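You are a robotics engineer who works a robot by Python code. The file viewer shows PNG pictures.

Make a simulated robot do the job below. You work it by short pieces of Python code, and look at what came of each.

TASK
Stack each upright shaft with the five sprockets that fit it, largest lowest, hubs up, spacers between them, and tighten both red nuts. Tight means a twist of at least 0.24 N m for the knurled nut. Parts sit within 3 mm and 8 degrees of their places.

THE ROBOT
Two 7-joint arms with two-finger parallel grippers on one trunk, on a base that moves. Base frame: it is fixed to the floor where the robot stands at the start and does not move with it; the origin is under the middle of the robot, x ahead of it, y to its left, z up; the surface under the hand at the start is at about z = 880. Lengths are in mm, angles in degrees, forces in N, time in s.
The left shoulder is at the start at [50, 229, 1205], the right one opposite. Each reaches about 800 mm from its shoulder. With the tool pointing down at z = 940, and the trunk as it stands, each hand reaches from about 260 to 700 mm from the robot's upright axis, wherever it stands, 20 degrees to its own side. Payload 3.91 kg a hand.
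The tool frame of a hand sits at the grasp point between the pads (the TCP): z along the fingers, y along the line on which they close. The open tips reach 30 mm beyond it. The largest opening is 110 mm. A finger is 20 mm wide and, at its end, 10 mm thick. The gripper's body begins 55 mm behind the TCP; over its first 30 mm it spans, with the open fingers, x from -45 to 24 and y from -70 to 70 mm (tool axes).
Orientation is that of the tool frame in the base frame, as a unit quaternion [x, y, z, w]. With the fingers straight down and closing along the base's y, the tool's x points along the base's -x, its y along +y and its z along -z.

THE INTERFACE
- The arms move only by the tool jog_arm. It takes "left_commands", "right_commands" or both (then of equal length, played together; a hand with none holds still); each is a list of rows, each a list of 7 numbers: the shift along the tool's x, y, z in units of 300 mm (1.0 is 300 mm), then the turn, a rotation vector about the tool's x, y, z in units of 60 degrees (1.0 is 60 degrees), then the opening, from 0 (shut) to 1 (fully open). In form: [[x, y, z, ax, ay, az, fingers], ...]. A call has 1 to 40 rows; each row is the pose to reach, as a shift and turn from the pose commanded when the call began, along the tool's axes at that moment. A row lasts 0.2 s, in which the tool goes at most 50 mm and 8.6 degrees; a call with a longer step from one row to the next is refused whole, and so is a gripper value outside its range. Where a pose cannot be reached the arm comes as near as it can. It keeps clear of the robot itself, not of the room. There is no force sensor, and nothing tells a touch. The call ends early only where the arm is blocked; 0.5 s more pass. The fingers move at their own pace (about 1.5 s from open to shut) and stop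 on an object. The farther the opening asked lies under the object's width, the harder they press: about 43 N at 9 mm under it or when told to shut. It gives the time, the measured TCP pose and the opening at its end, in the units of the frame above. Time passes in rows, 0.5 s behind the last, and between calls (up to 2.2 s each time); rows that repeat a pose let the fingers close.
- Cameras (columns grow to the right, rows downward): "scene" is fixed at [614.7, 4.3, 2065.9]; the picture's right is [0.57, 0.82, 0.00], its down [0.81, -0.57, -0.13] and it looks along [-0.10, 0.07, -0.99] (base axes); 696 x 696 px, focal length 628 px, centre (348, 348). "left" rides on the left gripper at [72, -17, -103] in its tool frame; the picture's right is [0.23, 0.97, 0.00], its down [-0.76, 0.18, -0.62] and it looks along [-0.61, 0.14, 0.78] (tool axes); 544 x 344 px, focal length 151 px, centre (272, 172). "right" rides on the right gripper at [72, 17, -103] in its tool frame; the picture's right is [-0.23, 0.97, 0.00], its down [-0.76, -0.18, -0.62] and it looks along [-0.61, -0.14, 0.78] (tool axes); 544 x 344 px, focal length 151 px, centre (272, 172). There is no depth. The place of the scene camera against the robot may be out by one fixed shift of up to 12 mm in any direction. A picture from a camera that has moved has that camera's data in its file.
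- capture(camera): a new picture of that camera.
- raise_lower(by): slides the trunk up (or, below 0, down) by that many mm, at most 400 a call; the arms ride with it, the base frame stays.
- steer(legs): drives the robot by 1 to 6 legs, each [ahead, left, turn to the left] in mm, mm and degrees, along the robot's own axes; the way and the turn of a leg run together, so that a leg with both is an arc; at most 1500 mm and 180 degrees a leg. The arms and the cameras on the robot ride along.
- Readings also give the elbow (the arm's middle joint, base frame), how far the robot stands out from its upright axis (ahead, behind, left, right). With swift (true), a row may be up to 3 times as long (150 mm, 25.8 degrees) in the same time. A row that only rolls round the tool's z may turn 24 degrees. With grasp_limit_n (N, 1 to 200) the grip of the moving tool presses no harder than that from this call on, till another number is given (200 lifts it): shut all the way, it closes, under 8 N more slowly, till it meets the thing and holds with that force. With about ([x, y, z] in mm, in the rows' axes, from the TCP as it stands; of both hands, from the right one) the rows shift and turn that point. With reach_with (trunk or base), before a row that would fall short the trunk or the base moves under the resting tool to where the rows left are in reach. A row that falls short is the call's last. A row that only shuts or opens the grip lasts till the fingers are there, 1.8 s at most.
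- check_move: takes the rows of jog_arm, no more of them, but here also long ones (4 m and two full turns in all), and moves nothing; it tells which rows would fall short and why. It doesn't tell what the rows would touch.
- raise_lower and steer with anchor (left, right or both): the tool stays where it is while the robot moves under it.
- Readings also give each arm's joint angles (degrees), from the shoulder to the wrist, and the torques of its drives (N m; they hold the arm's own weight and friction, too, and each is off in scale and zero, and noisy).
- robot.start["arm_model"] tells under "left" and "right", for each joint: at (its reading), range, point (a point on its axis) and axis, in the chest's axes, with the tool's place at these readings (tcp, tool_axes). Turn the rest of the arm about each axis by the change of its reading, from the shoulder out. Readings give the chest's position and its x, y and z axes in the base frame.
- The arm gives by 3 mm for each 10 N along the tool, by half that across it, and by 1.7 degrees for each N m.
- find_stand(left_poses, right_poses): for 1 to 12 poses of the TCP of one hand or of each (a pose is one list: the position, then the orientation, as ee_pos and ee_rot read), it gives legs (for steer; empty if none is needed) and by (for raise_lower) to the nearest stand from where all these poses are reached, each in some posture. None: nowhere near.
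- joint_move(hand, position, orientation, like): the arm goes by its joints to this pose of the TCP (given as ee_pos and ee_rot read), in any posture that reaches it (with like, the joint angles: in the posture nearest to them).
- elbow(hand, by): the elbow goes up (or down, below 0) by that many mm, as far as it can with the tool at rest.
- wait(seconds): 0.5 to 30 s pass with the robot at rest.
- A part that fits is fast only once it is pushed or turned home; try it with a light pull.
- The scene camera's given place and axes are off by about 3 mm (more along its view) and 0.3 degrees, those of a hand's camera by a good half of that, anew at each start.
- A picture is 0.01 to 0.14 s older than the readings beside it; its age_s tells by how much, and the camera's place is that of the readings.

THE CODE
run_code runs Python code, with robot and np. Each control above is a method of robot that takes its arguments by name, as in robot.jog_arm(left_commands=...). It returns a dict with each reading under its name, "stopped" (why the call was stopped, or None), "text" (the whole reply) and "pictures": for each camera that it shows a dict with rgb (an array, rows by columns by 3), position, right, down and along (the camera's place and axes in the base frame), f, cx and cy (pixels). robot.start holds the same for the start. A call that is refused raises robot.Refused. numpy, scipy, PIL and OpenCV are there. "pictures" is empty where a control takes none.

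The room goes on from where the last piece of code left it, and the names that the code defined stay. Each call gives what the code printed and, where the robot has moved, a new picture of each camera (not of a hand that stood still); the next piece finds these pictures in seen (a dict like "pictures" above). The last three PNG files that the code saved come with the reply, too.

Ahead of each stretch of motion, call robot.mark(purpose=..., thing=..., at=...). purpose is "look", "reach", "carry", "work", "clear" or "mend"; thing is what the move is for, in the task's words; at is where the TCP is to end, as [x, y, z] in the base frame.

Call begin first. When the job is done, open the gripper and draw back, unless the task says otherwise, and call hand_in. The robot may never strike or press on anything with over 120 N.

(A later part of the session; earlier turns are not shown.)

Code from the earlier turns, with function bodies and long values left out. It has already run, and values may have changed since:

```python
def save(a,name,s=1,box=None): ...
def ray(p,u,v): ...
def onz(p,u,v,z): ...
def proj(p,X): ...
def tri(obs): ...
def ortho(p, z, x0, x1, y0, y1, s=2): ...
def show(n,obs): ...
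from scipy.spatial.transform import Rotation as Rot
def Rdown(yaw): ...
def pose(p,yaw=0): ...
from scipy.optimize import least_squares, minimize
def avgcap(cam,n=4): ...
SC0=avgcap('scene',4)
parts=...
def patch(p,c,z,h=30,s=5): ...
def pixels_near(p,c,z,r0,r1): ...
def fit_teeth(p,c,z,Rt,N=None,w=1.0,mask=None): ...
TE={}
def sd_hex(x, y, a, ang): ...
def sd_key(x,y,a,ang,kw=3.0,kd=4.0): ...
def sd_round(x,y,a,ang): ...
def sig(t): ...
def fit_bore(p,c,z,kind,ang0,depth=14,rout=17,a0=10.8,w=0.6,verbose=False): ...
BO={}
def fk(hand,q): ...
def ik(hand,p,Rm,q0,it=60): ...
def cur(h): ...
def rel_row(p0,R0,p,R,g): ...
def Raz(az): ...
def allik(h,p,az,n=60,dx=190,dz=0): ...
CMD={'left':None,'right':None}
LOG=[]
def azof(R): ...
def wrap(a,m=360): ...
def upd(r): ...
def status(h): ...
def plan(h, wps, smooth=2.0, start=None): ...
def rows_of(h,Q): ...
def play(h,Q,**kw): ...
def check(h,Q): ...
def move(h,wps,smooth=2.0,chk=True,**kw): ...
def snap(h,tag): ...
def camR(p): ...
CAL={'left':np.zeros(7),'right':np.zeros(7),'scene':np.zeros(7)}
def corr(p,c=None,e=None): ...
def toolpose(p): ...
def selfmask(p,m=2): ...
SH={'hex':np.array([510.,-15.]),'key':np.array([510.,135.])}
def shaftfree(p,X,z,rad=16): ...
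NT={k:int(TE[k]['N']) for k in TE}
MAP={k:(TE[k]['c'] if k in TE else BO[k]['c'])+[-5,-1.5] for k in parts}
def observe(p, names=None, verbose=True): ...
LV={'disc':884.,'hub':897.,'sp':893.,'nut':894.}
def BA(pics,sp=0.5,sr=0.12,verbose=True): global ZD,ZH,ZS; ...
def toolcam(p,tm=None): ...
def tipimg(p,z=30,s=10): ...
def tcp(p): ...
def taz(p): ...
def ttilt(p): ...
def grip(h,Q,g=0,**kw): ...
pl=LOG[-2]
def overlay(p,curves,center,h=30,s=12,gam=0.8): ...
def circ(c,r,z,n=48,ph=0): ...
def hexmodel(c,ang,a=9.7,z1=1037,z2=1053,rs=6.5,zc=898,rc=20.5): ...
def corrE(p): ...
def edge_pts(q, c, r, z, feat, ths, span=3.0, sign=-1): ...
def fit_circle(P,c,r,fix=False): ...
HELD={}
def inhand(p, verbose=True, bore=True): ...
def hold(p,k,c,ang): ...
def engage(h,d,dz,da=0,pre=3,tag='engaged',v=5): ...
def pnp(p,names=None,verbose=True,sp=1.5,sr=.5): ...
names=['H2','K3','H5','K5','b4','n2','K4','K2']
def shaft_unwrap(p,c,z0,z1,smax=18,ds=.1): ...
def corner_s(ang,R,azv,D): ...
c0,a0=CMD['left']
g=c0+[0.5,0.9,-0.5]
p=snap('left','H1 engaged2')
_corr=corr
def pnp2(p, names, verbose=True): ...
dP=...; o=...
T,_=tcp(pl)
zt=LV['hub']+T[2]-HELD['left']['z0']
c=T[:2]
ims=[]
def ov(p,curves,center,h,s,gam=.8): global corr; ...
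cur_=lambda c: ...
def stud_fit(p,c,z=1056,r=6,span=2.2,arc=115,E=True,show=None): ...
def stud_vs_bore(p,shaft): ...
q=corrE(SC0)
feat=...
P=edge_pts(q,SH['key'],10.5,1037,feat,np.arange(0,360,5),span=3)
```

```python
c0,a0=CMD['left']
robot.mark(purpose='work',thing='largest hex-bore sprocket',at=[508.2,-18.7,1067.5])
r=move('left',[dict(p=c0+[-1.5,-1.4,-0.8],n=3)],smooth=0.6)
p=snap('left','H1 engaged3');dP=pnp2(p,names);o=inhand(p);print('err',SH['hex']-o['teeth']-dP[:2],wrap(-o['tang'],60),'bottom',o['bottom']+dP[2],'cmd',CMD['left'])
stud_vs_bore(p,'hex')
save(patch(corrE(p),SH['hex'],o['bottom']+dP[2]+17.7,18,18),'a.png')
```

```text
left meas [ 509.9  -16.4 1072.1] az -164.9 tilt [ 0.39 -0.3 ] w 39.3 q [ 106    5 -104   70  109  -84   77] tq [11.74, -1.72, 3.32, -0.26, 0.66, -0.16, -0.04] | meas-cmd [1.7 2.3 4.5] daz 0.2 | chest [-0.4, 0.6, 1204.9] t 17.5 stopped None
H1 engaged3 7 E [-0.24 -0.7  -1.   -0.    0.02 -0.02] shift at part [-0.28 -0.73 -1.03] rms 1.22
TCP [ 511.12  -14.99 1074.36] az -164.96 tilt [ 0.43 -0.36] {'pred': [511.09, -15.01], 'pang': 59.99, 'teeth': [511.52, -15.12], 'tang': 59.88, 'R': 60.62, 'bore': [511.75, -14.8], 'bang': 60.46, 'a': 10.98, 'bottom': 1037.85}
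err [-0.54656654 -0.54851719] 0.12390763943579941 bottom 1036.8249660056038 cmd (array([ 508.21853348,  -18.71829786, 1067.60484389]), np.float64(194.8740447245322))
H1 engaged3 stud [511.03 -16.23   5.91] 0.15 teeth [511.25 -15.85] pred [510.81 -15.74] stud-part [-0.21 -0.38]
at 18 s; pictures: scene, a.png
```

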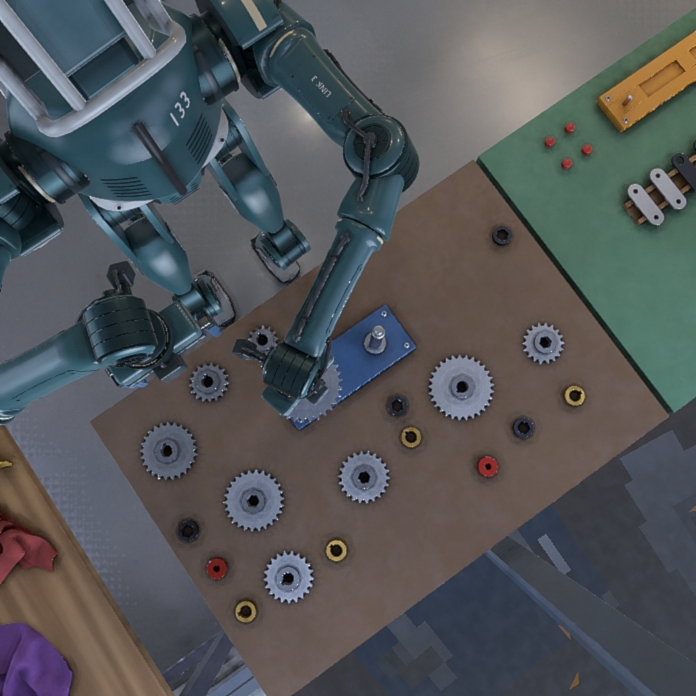

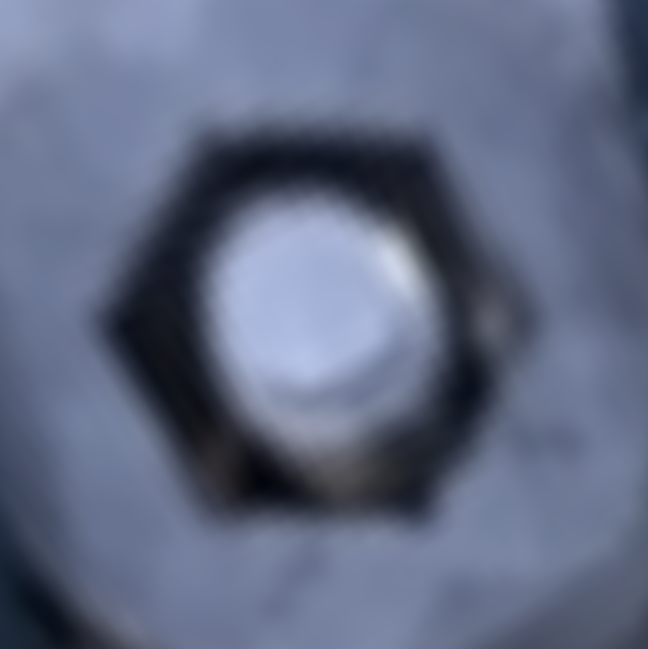

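```python
c0,a0=CMD['left']
robot.mark(purpose='mend',thing='largest hex-bore sprocket',at=[509.0,-18.1,1074.5])
r=move('left',[dict(p=(509.0,-18.1,1074.5),n=2)],smooth=0.8)
p=snap('left','H1 freed');dP=pnp2(p,names);o=inhand(p);print('err',SH['hex']-o['teeth']-dP[:2],wrap(-o['tang'],60),'bottom',o['bottom']+dP[2],'cmd',CMD['left'])
stud_vs_bore(p,'hex')
save(patch(corrE(p),SH['hex'],o['bottom']+dP[2]+17.7,18,18),'a.png')
```

```text
left meas [ 509.3  -18.6 1074.7] az -165.1 tilt [-0.11 -0.01] w 39.3 q [ 106    5 -104   69  109  -85   76] tq [17.09, 1.13, 5.73, -1.65, 0.32, 0.36, -0.13] | meas-cmd [ 0.3 -0.5  0.2] daz 0.1 | chest [0.2, 0.3, 1204.8] t 18.6 stopped None
H1 freed 7 E [-0.84  0.64 -0.81  0.12 -0.04  0.05] shift at part [-0.78  0.97 -0.68] rms 0.64
TCP [ 511.34  -18.01 1075.02] az -165.15 tilt [-0.12 -0.03] {'pred': [511.04, -17.87], 'pang': 59.8, 'teeth': [511.33, -18.01], 'tang': 59.62, 'R': 60.44, 'bore': [512.05, -17.47], 'bang': 61.48, 'a': 11.1, 'bottom': 1038.52}
err [0.14841802 0.63967753] 0.377450537080243 bottom 1037.8351849784594 cmd (array([ 509. ,  -18.1, 1074.5]), np.float64(194.8740447245322))
H1 freed stud [511.22 -16.35   5.94] 0.12 teeth [510.55 -17.04] pred [510.27 -16.9 ] stud-part [0.67 0.69]
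at 19 s; pictures: scene, a.png
```

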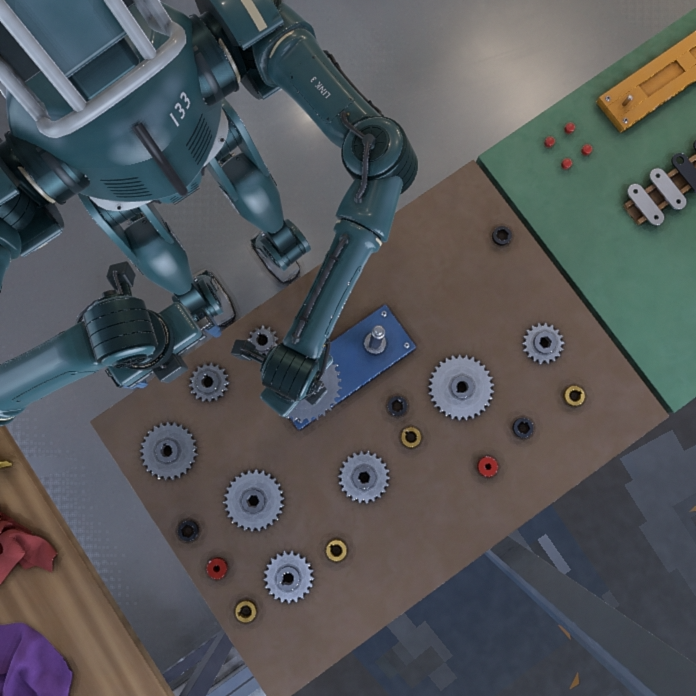

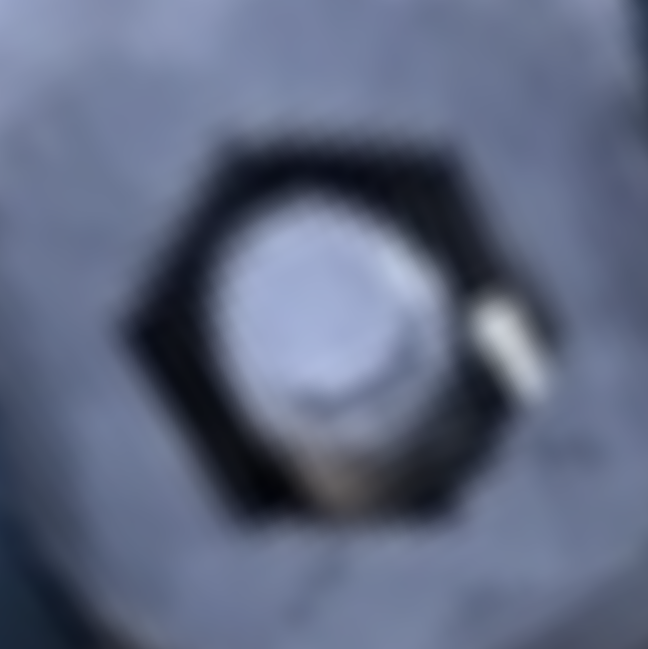

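```python
robot.mark(purpose='work',thing='largest hex-bore sprocket',at=[509.35,-17.7,1070])
r=move('left',[dict(p=(509.35,-17.7,1074.3),az=CMD['left'][1]+.3,n=1.5),dict(z=1070,v=1.5)],smooth=0.8)
def report(h,tag,shaft,names,img=True):
    p=snap(h,tag);dP=pnp2(p,names);o=inhand(p);k='teeth' if 'teeth' in o else 'bore'
    print('err',np.round(SH[shaft]-o[k]-dP[:2],2),'bottom %.1f'%(o['bottom']+dP[2]),'cmd',np.round(CMD[h][0],2),round(CMD[h][1],1))
    try: stud_vs_bore(p,shaft)
    except Exception as e: print('no stud fit')
    if img: save(patch(corrE(p),SH[shaft],o['bottom']+dP[2]+17.7,22,16),'a.png')
    return p,o,dP
p,o,dP=report('left','H1 try2','hex',names)
```

```text
left meas [ 509.2  -17.2 1074.1] az -164.6 tilt [ 0.13 -0.1 ] w 39.3 q [ 106    5 -104   69  110  -84   77] tq [13.29, -1.11, 4.24, -1.12, 0.29, 0.33, 0.0] | meas-cmd [-0.2  0.5  4.1] daz 0.2 | chest [-0.2, 0.4, 1205.4] t 19.8 stopped None
H1 try2 7 E [-0.71 -0.5  -0.46  0.02 -0.03 -0.02] shift at part [-0.62 -0.47 -0.41] rms 1.17
TCP [ 512.    -15.92 1073.74] az -164.55 tilt [ 0.06 -0.02] {'pred': [511.79, -15.77], 'pang': 60.39, 'teeth': [512.08, -15.88], 'tang': 60.24, 'R': 60.5, 'bore': [512.45, -15.57], 'bang': 61.47, 'a': 10.95, 'bottom': 1037.24}
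err [-0.76 -0.05] bottom 1036.8 cmd [ 509.35  -17.7  1070.  ] 195.2
H1 try2 stud [511.02 -16.79   6.15] 0.22 teeth [511.46 -16.35] pred [511.16 -16.25] stud-part [-0.44 -0.44]
at 20 s; pictures: scene, a.png
```

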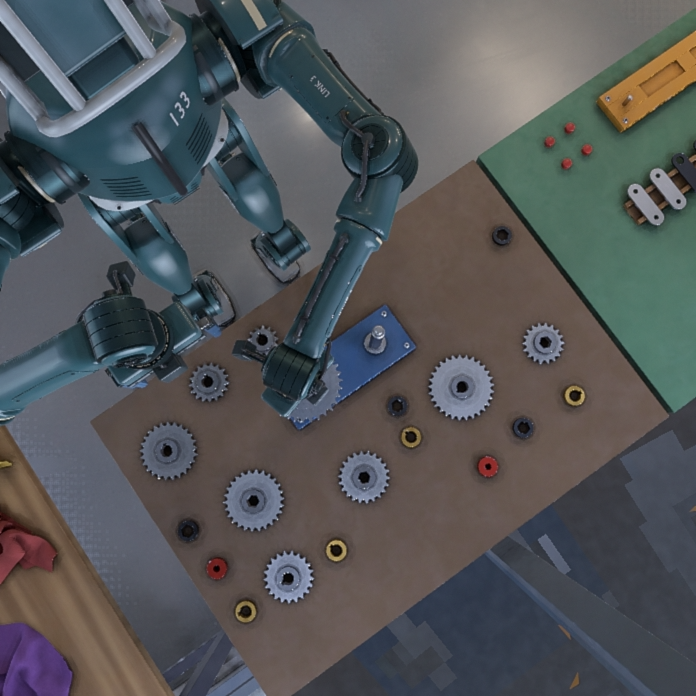

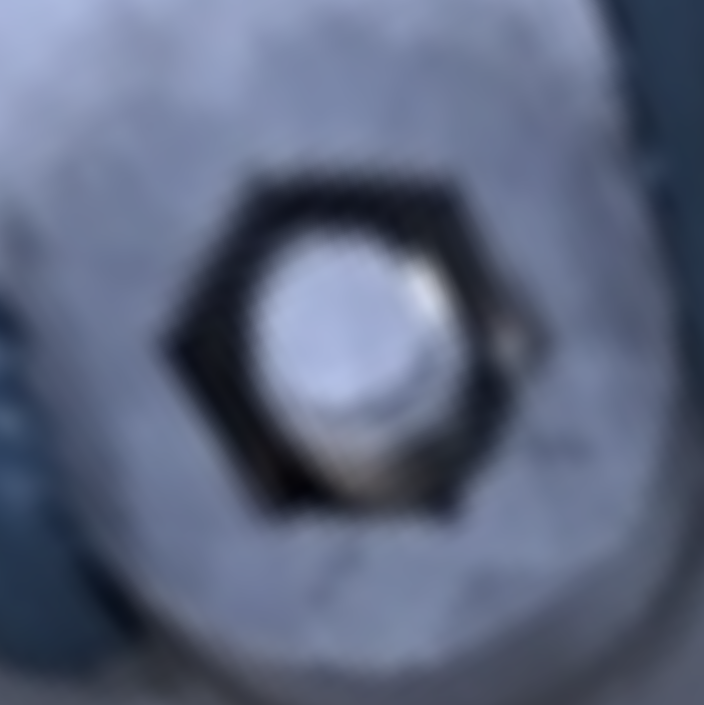

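```python
robot.mark(purpose='work',thing='largest hex-bore sprocket',at=[509.7,-17.3,1069.5])
a0=CMD['left'][1]
r=move('left',[dict(p=(509.8,-17.3,1069.5),az=a0-5,w=1.2)],smooth=0.8)
p,o,dP=report('left','H1 try3','hex',names)
```

```text
left meas [ 509.   -17.3 1074.1] az -169.4 tilt [0.33 0.15] w 39.3 q [ 106    5 -104   69  109  -84   72] tq [13.23, -1.0, 3.49, -0.77, 0.42, 0.15, -0.14] | meas-cmd [-0.8  0.   4.6] daz 0.4 | chest [-0.5, 0.5, 1205.4] t 21.0 stopped None
H1 try3 7 E [-0.69 -0.42 -1.04 -0.13  0.08  0.06] shift at part [-0.91 -0.63 -1.21] rms 0.66
TCP [ 511.8   -15.73 1074.54] az -169.32 tilt [0.44 0.23] {'pred': [511.79, -15.45], 'pang': 55.63, 'teeth': [512.12, -15.6], 'tang': 55.38, 'R': 60.56, 'bore': [512.56, -15.24], 'bang': 56.63, 'a': 11.08, 'bottom': 1038.04}
err [-0.52 -0.16] bottom 1036.8 cmd [ 509.8  -17.3 1069.5] 190.2
H1 try3 stud [510.85 -16.37   6.08] 0.18 teeth [511.22 -16.24] pred [510.88 -16.08] stud-part [-0.36 -0.13]
at 21 s; pictures: scene, left, a.png
```

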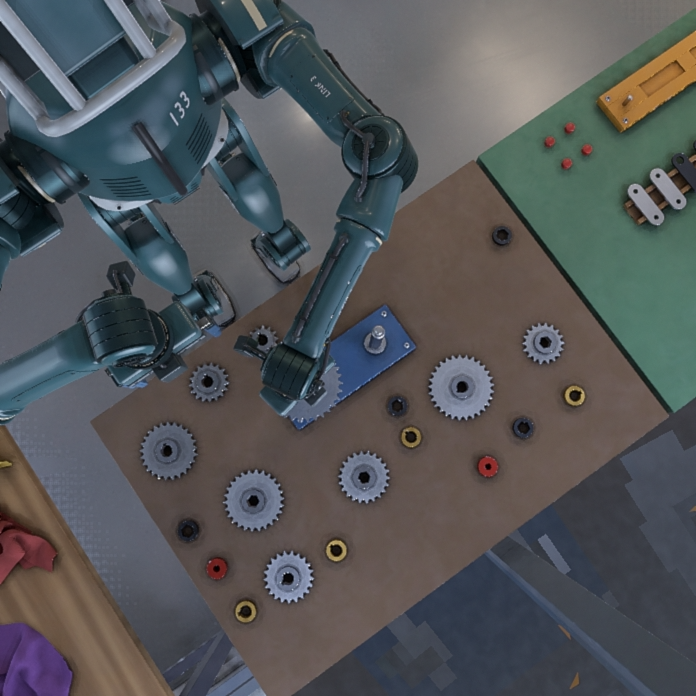

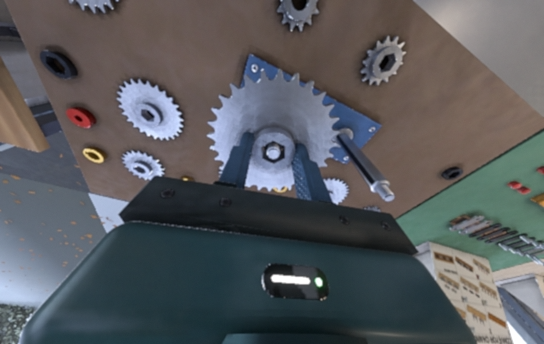

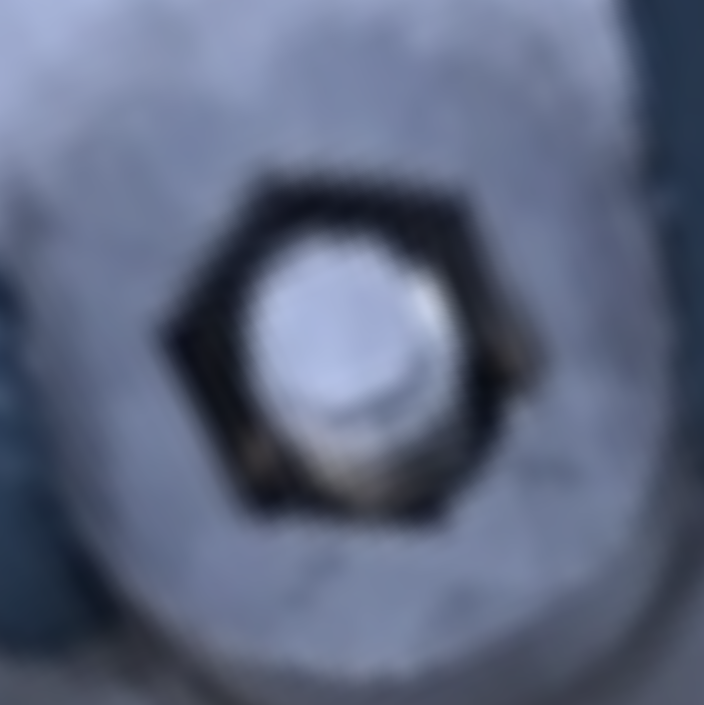

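```python
robot.mark(purpose='work',thing='largest hex-bore sprocket',at=[507.7,-19.0,1071.3])
a0=CMD['left'][1]
r=move('left',[dict(p=(508.8,-18.1,1071.3),az=a0+5.5,w=2),dict(p=(507.7,-19.0,1071.3),n=3)],smooth=0.8)
p,o,dP=report('left','H1 try4','hex',names)
```

```text
left meas [ 508.8  -17.1 1074.1] az -164.4 tilt [ 0.49 -0.16] w 39.3 q [ 106    5 -104   70  109  -84   77] tq [14.37, -2.5, 4.69, -0.03, 0.97, 0.04, 0.05] | meas-cmd [1.1 1.9 2.8] daz -0.0 | chest [0.1, 0.5, 1205.3] t 22.5 stopped None
H1 try4 7 E [-0.29  0.18 -1.16  0.02  0.01  0.04] shift at part [-0.33  0.26 -1.16] rms 0.64
TCP [ 511.04  -16.38 1074.56] az -164.45 tilt [ 0.52 -0.18] {'pred': [511.06, -16.31], 'pang': 60.5, 'teeth': [511.45, -16.41], 'tang': 60.4, 'R': 60.56, 'bore': [511.74, -16.12], 'bang': 60.61, 'a': 10.99, 'bottom': 1038.06}
err [-0.42 -0.25] bottom 1036.9 cmd [ 507.7  -19.  1071.3] 195.7
H1 try4 stud [511.02 -16.39   5.92] 0.15 teeth [511.12 -16.15] pred [510.73 -16.05] stud-part [-0.11 -0.23]
at 23 s; pictures: scene, left, a.png
```

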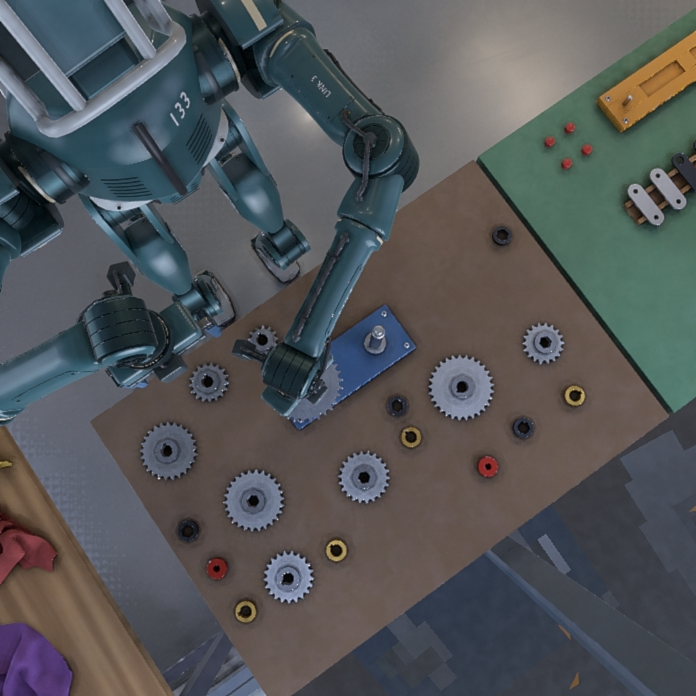

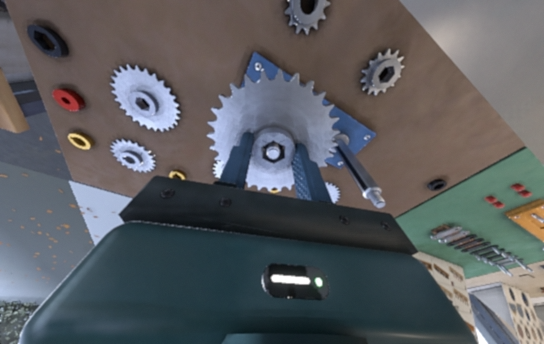

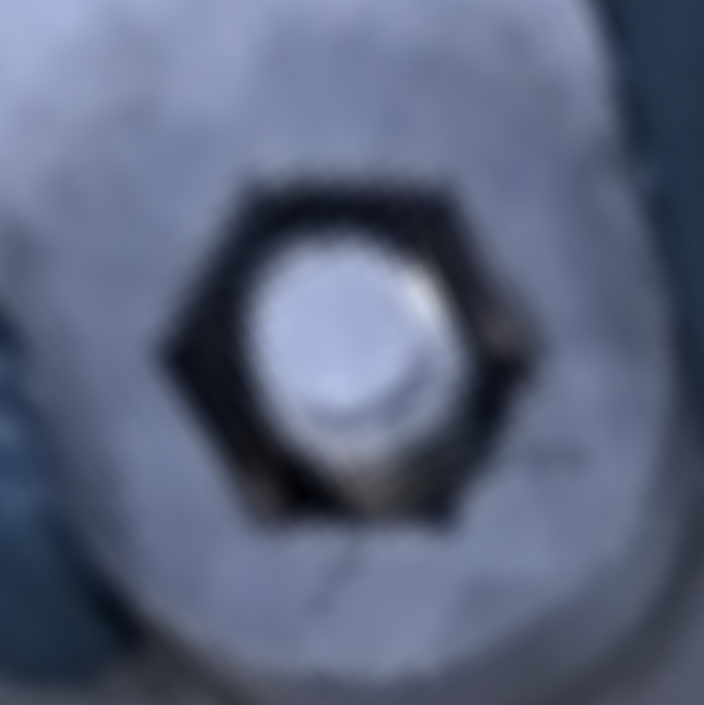

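```python
robot.mark(purpose='mend',thing='largest hex-bore sprocket',at=[508.5,-18.4,1070.5])
r=move('left',[dict(p=(508.5,-18.4,1077),az=195.2,n=2),dict(n=1),dict(z=1070.5,v=1.8)],smooth=0.8)
p,o,dP=report('left','H1 try5','hex',names)
```

```text
left meas [ 508.7  -17.2 1074.4] az -164.6 tilt [ 0.26 -0.2 ] w 39.3 q [ 106    5 -104   70  109  -84   77] tq [14.76, 1.49, 4.28, -1.1, 0.34, -0.38, -0.09] | meas-cmd [0.2 1.2 3.9] daz 0.2 | chest [0.0, 0.2, 1205.4] t 24.3 stopped None
H1 try5 7 E [-0.78 -0.53 -0.5  -0.09  0.03 -0.04] shift at part [-0.82 -0.79 -0.59] rms 0.66
TCP [ 511.64  -14.83 1074.02] az -164.51 tilt [ 0.27 -0.28] {'pred': [511.53, -14.81], 'pang': 60.43, 'teeth': [511.91, -14.94], 'tang': 60.36, 'R': 60.52, 'bore': [512.39, -14.53], 'bang': 61.38, 'a': 11.04, 'bottom': 1037.51}
err [-0.38 -0.67] bottom 1036.9 cmd [ 508.5  -18.4 1070.5] 195.2
H1 try5 stud [511.23 -15.8    5.91] 0.16 teeth [511.08 -15.73] pred [510.71 -15.6 ] stud-part [ 0.15 -0.08]
at 24 s; pictures: scene, a.png
```

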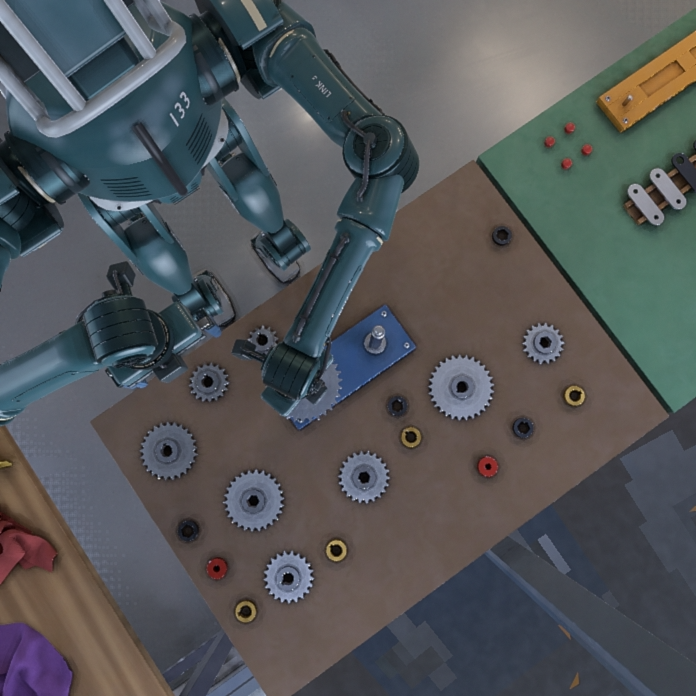

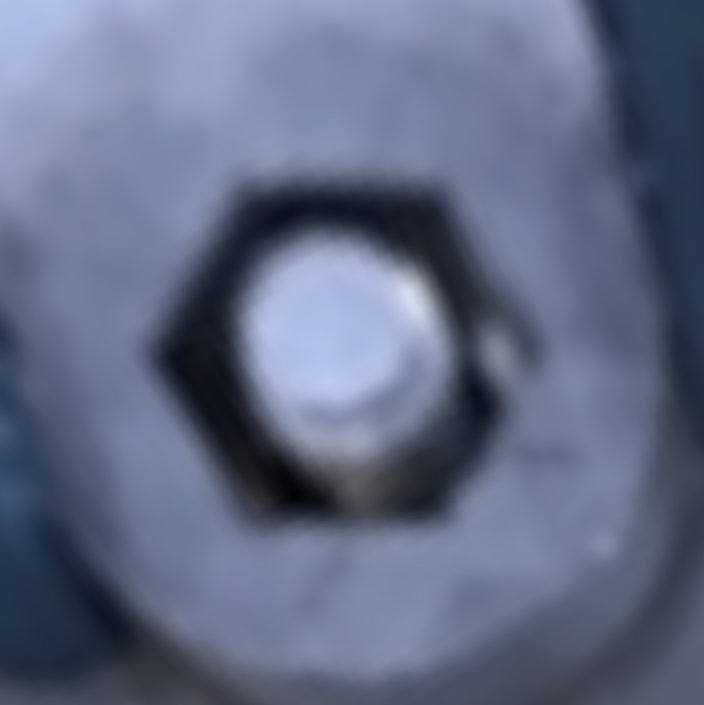

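```python
robot.mark(purpose='work',thing='largest hex-bore sprocket',at=[508.7,-18.0,1067.5])
r=move('left',[dict(p=(508.7,-18.0,1067.5),n=2),dict(az=201,w=1.2)],smooth=0.8)
p,o,dP=report('left','H1 try6','hex',names)
```

```text
left meas [ 508.9  -17.3 1074.1] az -158.9 tilt [0.56 0.1 ] w 39.3 q [ 106    5 -105   69  110  -84   83] tq [12.63, -0.95, 3.17, -0.65, 0.58, -0.12, 0.07] | meas-cmd [0.2 0.7 6.6] daz 0.1 | chest [-0.5, 0.1, 1206.0] t 26.2 stopped None
H1 try6 7 E [-0.41 -0.58 -0.72 -0.11 -0.06  0.02] shift at part [-0.3  -0.82 -0.74] rms 0.61
TCP [ 511.04  -14.99 1073.91] az -158.98 tilt [0.42 0.1 ] {'pred': [510.99, -14.82], 'pang': 65.97, 'teeth': [511.23, -14.9], 'tang': 65.94, 'R': 60.58, 'bore': [511.72, -14.66], 'bang': 66.22, 'a': 11.02, 'bottom': 1037.4}
err [-0.24 -0.68] bottom 1036.7 cmd [ 508.7  -18.  1067.5] 201.0
H1 try6 stud [510.91 -15.94   5.98] 0.16 teeth [510.94 -15.72] pred [510.69 -15.63] stud-part [-0.02 -0.22]
at 26 s; pictures: scene, left, a.png
```

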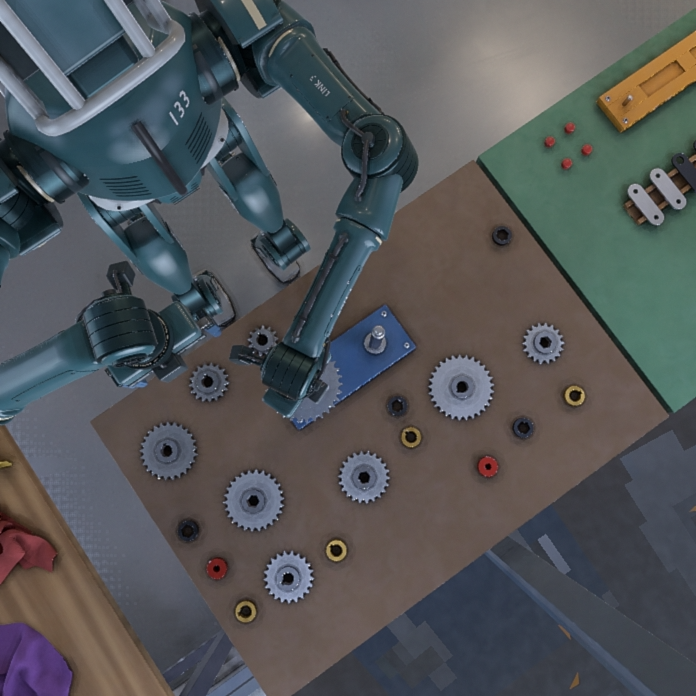

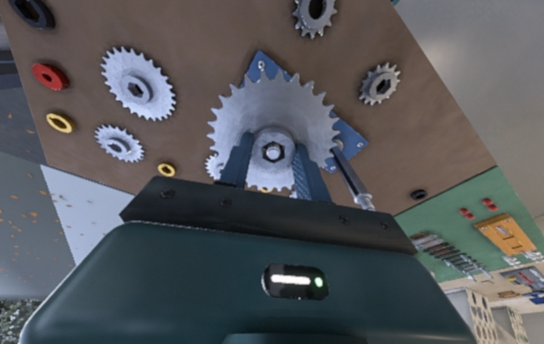

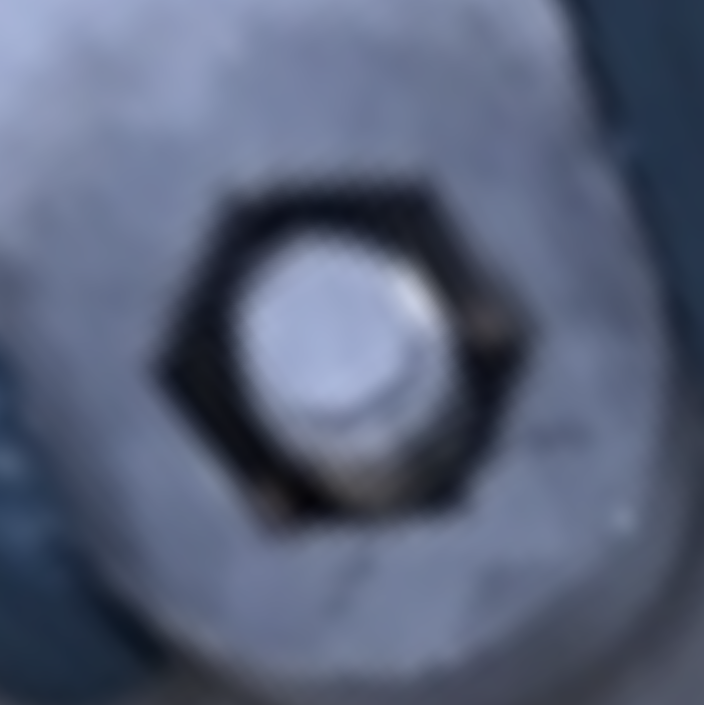

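```python
robot.mark(purpose='work',thing='largest hex-bore sprocket',at=[508.7,-17.8,1069])
r=move('left',[dict(p=(508.7,-17.8,1069),az=224,w=3)],smooth=0.8)
names2=['H2','K3','H5','K5','b4','n2','K4','K2','H3','b3']
p,o,dP=report('left','H1 try7','hex',names2)
```

```text
left meas [ 509.   -17.4 1068.2] az -136.0 tilt [ 0.09 -0.21] w 39.3 q [ 107    4 -107   70  112  -82  105] tq [18.53, 1.67, 4.99, -1.64, 0.1, -0.64, -0.02] | meas-cmd [ 0.3  0.4 -0.8] daz 0.0 | chest [0.4, 0.3, 1205.5] t 28.3 stopped None
H1 try7 10 E [-0.67  0.59 -0.79 -0.12 -0.04 -0.04] shift at part [-0.54  0.28 -0.9 ] rms 0.85
TCP [ 511.21  -16.11 1068.28] az -135.86 tilt [0.1  0.03] {'pred': [510.97, -16.08], 'pang': 89.09, 'teeth': [511.28, -16.18], 'tang': 89.13, 'R': 60.29, 'bore': [513.08, -13.61], 'bang': 87.94, 'a': 12.99, 'bottom': 1031.78}
err [-0.04 -0.51] bottom 1030.9 cmd [ 508.7  -17.8 1069. ] 224.0
H1 try7 stud [510.45 -16.79   6.03] 0.1 teeth [510.74 -15.89] pred [510.43 -15.79] stud-part [-0.29 -0.89]
at 28 s; pictures: scene, left, a.png
```

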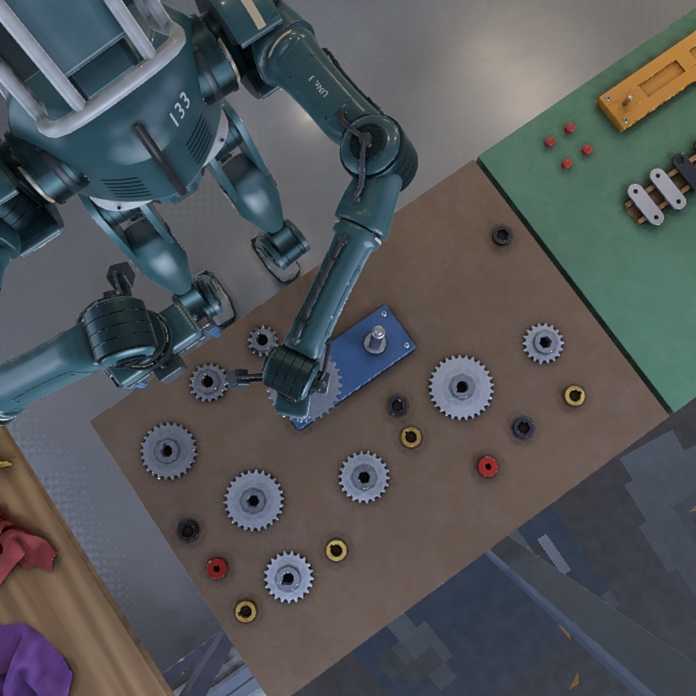

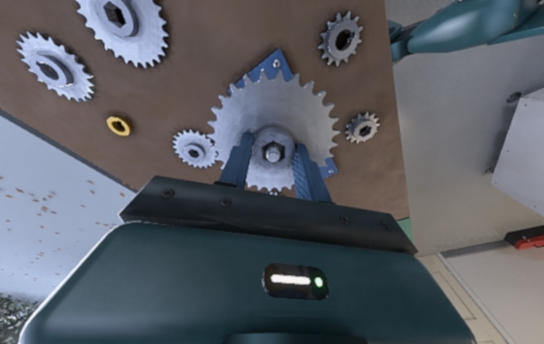

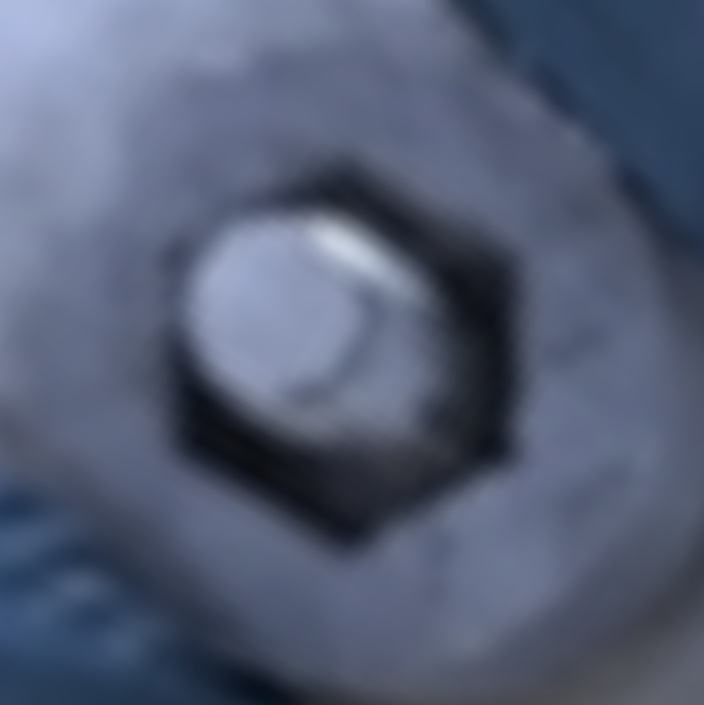

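```python
robot.mark(purpose='carry',thing='largest hex-bore sprocket',at=[508.7,-17.8,1008])
r=move('left',[dict(z=1008,v=14)],smooth=1.5)
p=snap('left','H1 low');dP=pnp2(p,names2);o=inhand(p,bore=False);print(o['teeth']+dP[:2],o['bottom']+dP[2])
save(p['rgb'],'a.png',8,(200,80,360,220))
```

```text
left meas [ 510.8  -18.5 1008.1] az -135.7 tilt [ 0.3  -0.13] w 39.3 q [ 102    4 -110   71  108  -76  106] tq [16.99, 1.25, 4.59, -1.08, 0.25, -1.15, -0.05] | meas-cmd [ 2.1 -0.7  0.1] daz 0.3 | chest [0.5, 0.2, 1205.2] t 29.7 stopped None
H1 low 4 E [ 0.33  0.39 -0.49 -0.02 -0.11  0.02] shift at part [ 0.56  0.37 -0.43] rms 0.50
TCP [ 510.29  -15.97 1007.81] az -135.82 tilt [ 0.17 -0.08] {'pred': [510.09, -15.99], 'pang': 89.13, 'teeth': [510.63, -16.33], 'tang': 89.09, 'R': 60.47, 'bottom': 971.31}
[511.19125654 -15.95419388] 970.8790091273052
at 30 s; pictures: scene, left, a.png
```

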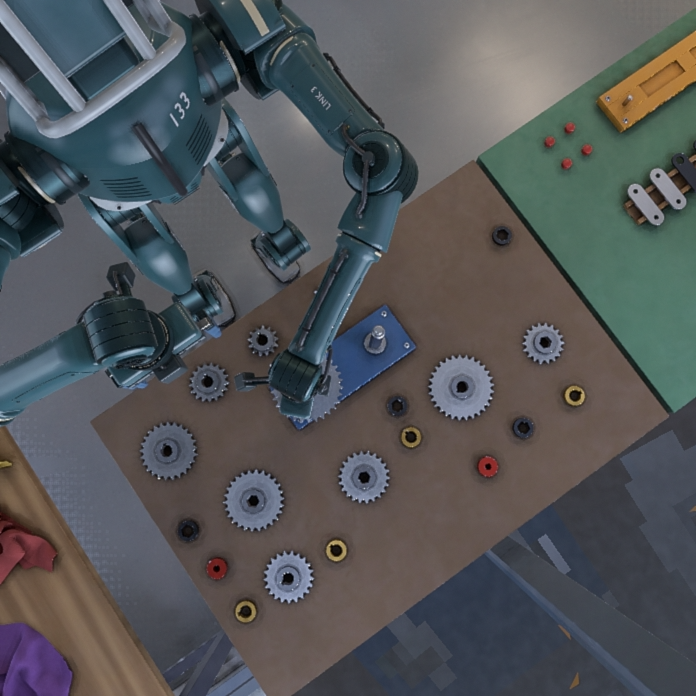

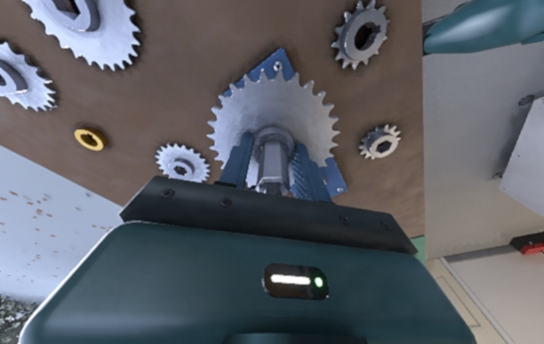

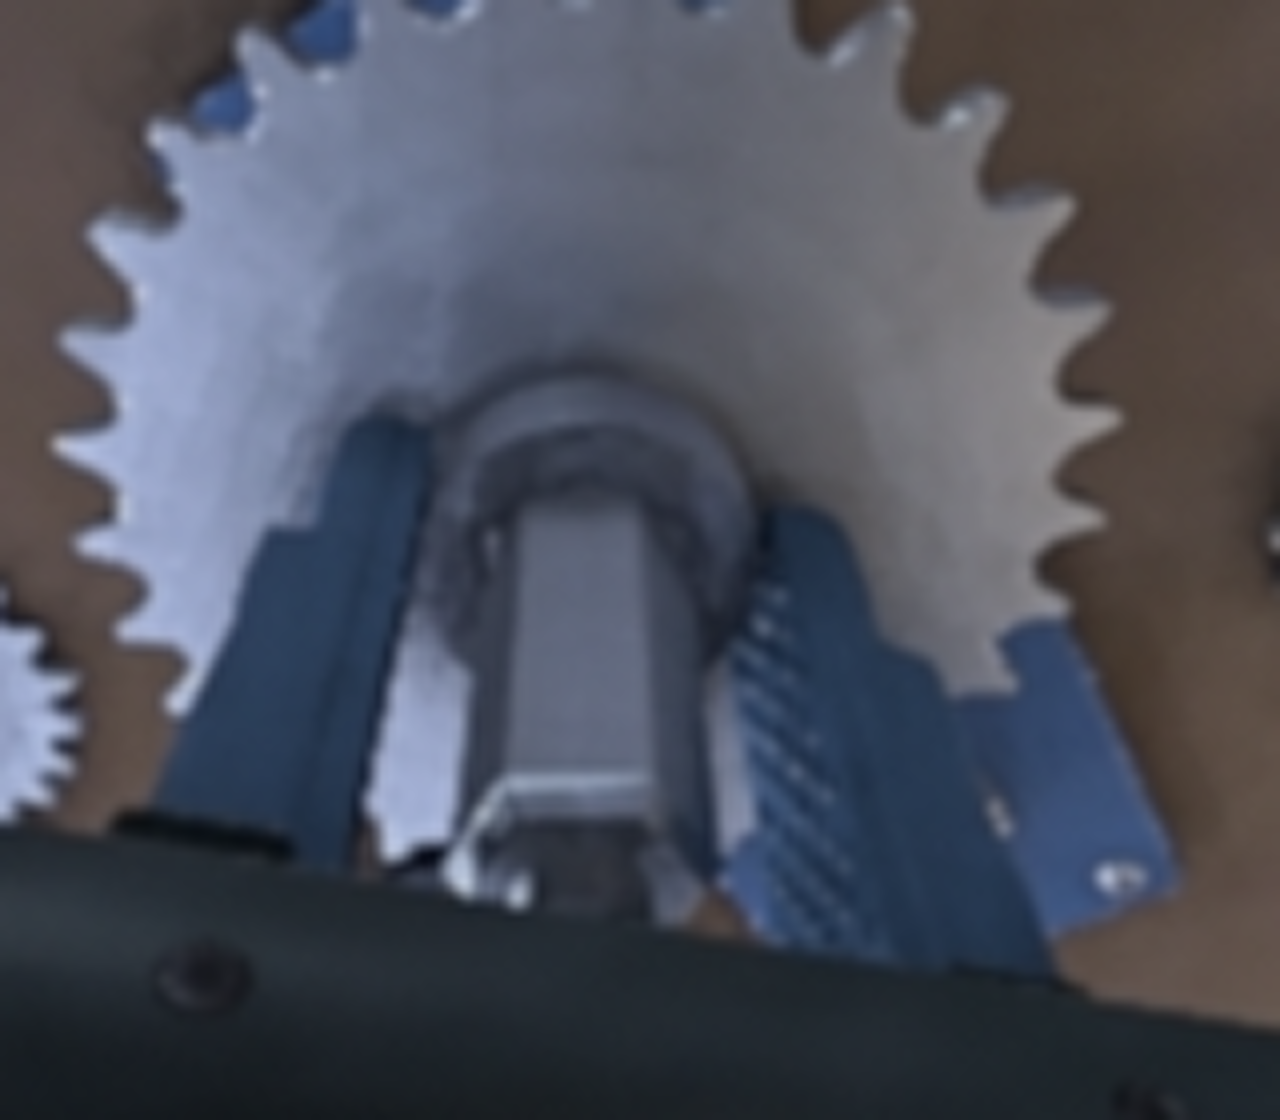

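```python
def release(h,g=60):
    c,a=CMD[h];r=play(h,np.array([np.r_[c,a,g]]));status(h)
robot.mark(purpose='clear',thing='largest hex-bore sprocket',at=[508.7,-17.8,1008])
release('left',60)
p=snap('left','H1 released');dP=pnp2(p,names2)
save(p['rgb'],'a.png',5,(160,0,400,220))
def level_fit(p,k,c,z0):
    # height of a sprocket on its shaft, from its teeth with the axis known
    q=corrE(p);M=selfmask(p);d=np.r_[c,z0]-q['position'];sl=d[:2]/-d[2];z=z0
    for it in range(3):
        t=fit_teeth(q,np.array(c),z,TE[k]['R']+3,N=NT[k],w=1,mask=lambda U,V,X:M[V,U])
        dz=(t['c']-c)@sl/(sl@sl);z+=dz
    print(k,'disc top z %.1f'%z,'centre',np.round(t['c'],1),'R %.1f (%.1f)'%(t['R'],TE[k]['R']),'phase %.1f'%t['ph']);return z
level_fit(p,'H1',SH['hex'],908)
```

```text
left meas [ 508.   -15.7 1007.4] az -135.8 tilt [-0.04  0.11] w 60.3 q [ 102    4 -110   71  108  -77  106] tq [15.78, 0.28, 4.36, -1.63, 0.04, -0.13, -0.11] | meas-cmd [-0.7  2.1 -0.6] daz 0.2 | chest [0.2, 0.2, 1204.9] t 30.5 stopped None
H1 released 4 E [-0.5  -0.45 -0.35 -0.08 -0.01  0.19] shift at part [-0.68 -0.5  -0.42] rms 0.63
H1 disc top z 907.9 centre [510.8 -16.4] R 60.5 (60.3) phase 6.2
at 31 s; pictures: scene, left, a.png
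```

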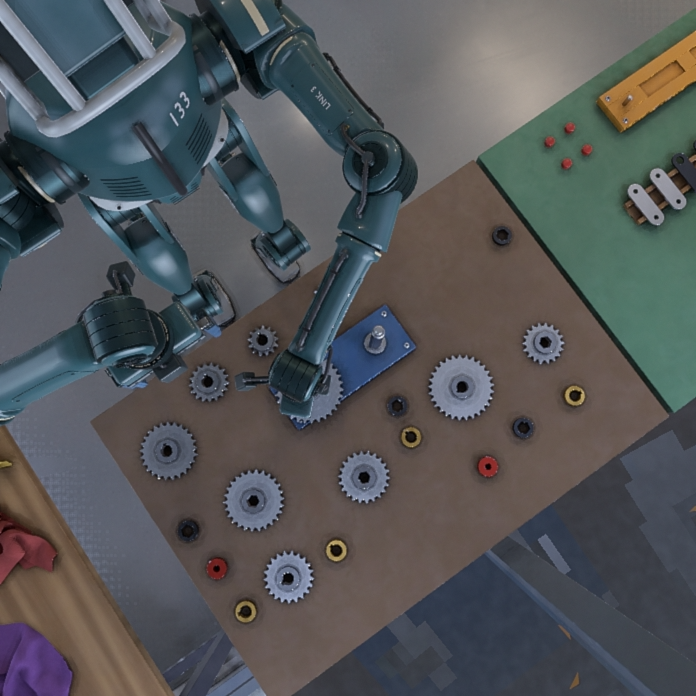

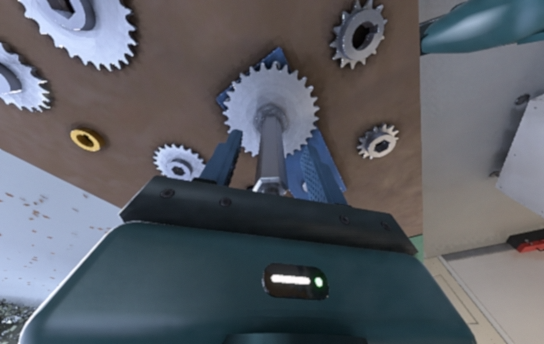

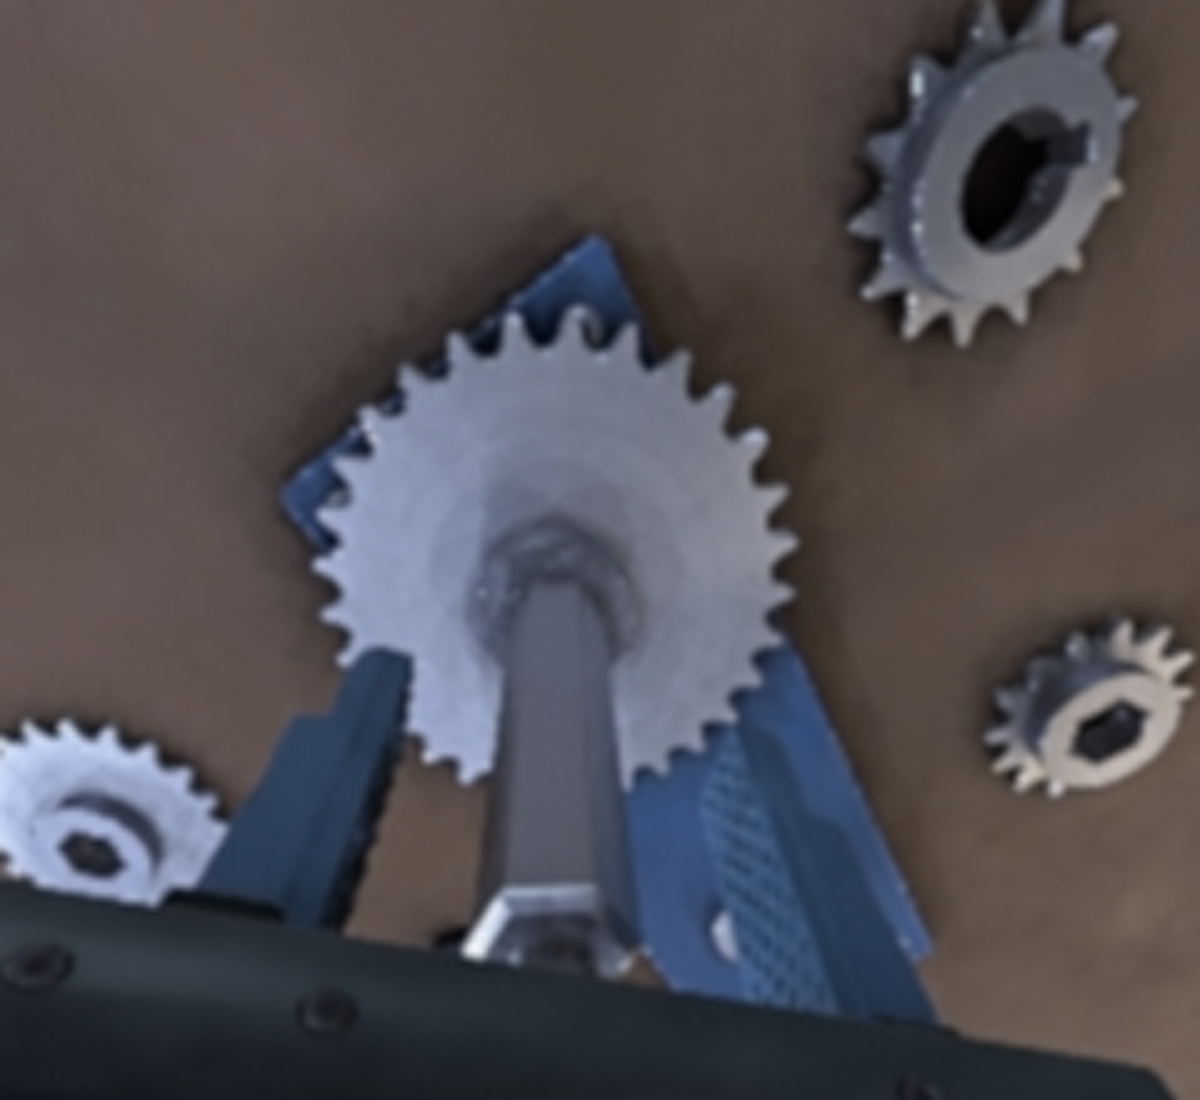

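```python
ANG={}
for k in parts:
    if k[0]=='K': per=360/NT[k];ANG[k]=BO[k]['ang']+wrap(TE[k]['ph']-BO[k]['ang'],per)
    elif k[0]=='H':
        per=360/NT[k];cand=TE[k]['ph']+per*np.arange(NT[k]);ANG[k]=cand[np.argmin(np.abs(wrap(cand-BO[k]['ang']-30,60)))]
    elif k[0]=='d': ANG[k]=BO[k]['ang']+30
    else: ANG[k]=BO[k]['ang']
print({k:round(v%(60 if k[0] in 'Hd' else 360),1) for k,v in ANG.items()})
m=MAP['d1']
robot.mark(purpose='reach',thing='hex spacer',at=[m[0],m[1],945])
r=move('left',[dict(z=1108),dict(p=(497,200,1100),az=212),dict(p=(m[0]-.5,m[1]-2,975),az=205),dict(z=945,v=25)])
p=snap('left','d1 hover');T,R=tcp(p);print(T,taz(p))
q=corr(p);b=fit_bore(q,m,LV['sp'],'hex',BO['d1']['ang'],depth=12,a0=10.4,w=.5,rout=16);print(b,m)
save(patch(q,m,LV['sp'],30,12)*2,'a.png')
```

```text
{'H1': np.float64(45.0), 'H2': np.float64(22.0), 'H3': np.float64(36.7), 'H4': np.float64(35.8), 'H5': np.float64(34.8), 'K1': np.float64(283.2), 'K2': np.float64(162.6), 'K3': np.float64(275.2), 'K4': np.float64(160.0), 'K5': np.float64(175.2), 'd1': np.float64(39.4), 'd2': np.float64(15.5), 'd3': np.float64(0.9), 'd4': np.float64(10.9), 'b1': np.float64(86.7), 'b2': np.float64(193.5), 'b3': np.float64(197.1), 'b4': np.float64(253.6), 'n1': np.float64(0.0), 'n2': np.float64(0.0)}
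left meas [482.  456.5 944.3] az -154.8 tilt [ 0.02 -0.11] w 60.3 q [ 100   65 -118   80   98  -72   38] tq [11.4, -2.85, 4.53, -0.91, 0.0, 0.05, -0.05] | meas-cmd [ 3.   0.9 -0.7] daz 0.2 | chest [0.7, 0.7, 1205.9] t 34.4 stopped None
[481.9150824  459.56256611 943.92264812] -154.81733810931874
{'c': array([479.35633926, 458.76399986]), 'a': np.float64(10.245179023021924), 'ang': np.float64(10.587914482725001), 'rms': np.float64(5.009923673512758)} [479.51657284 457.57176656]
at 34 s; pictures: scene, left, a.png
```

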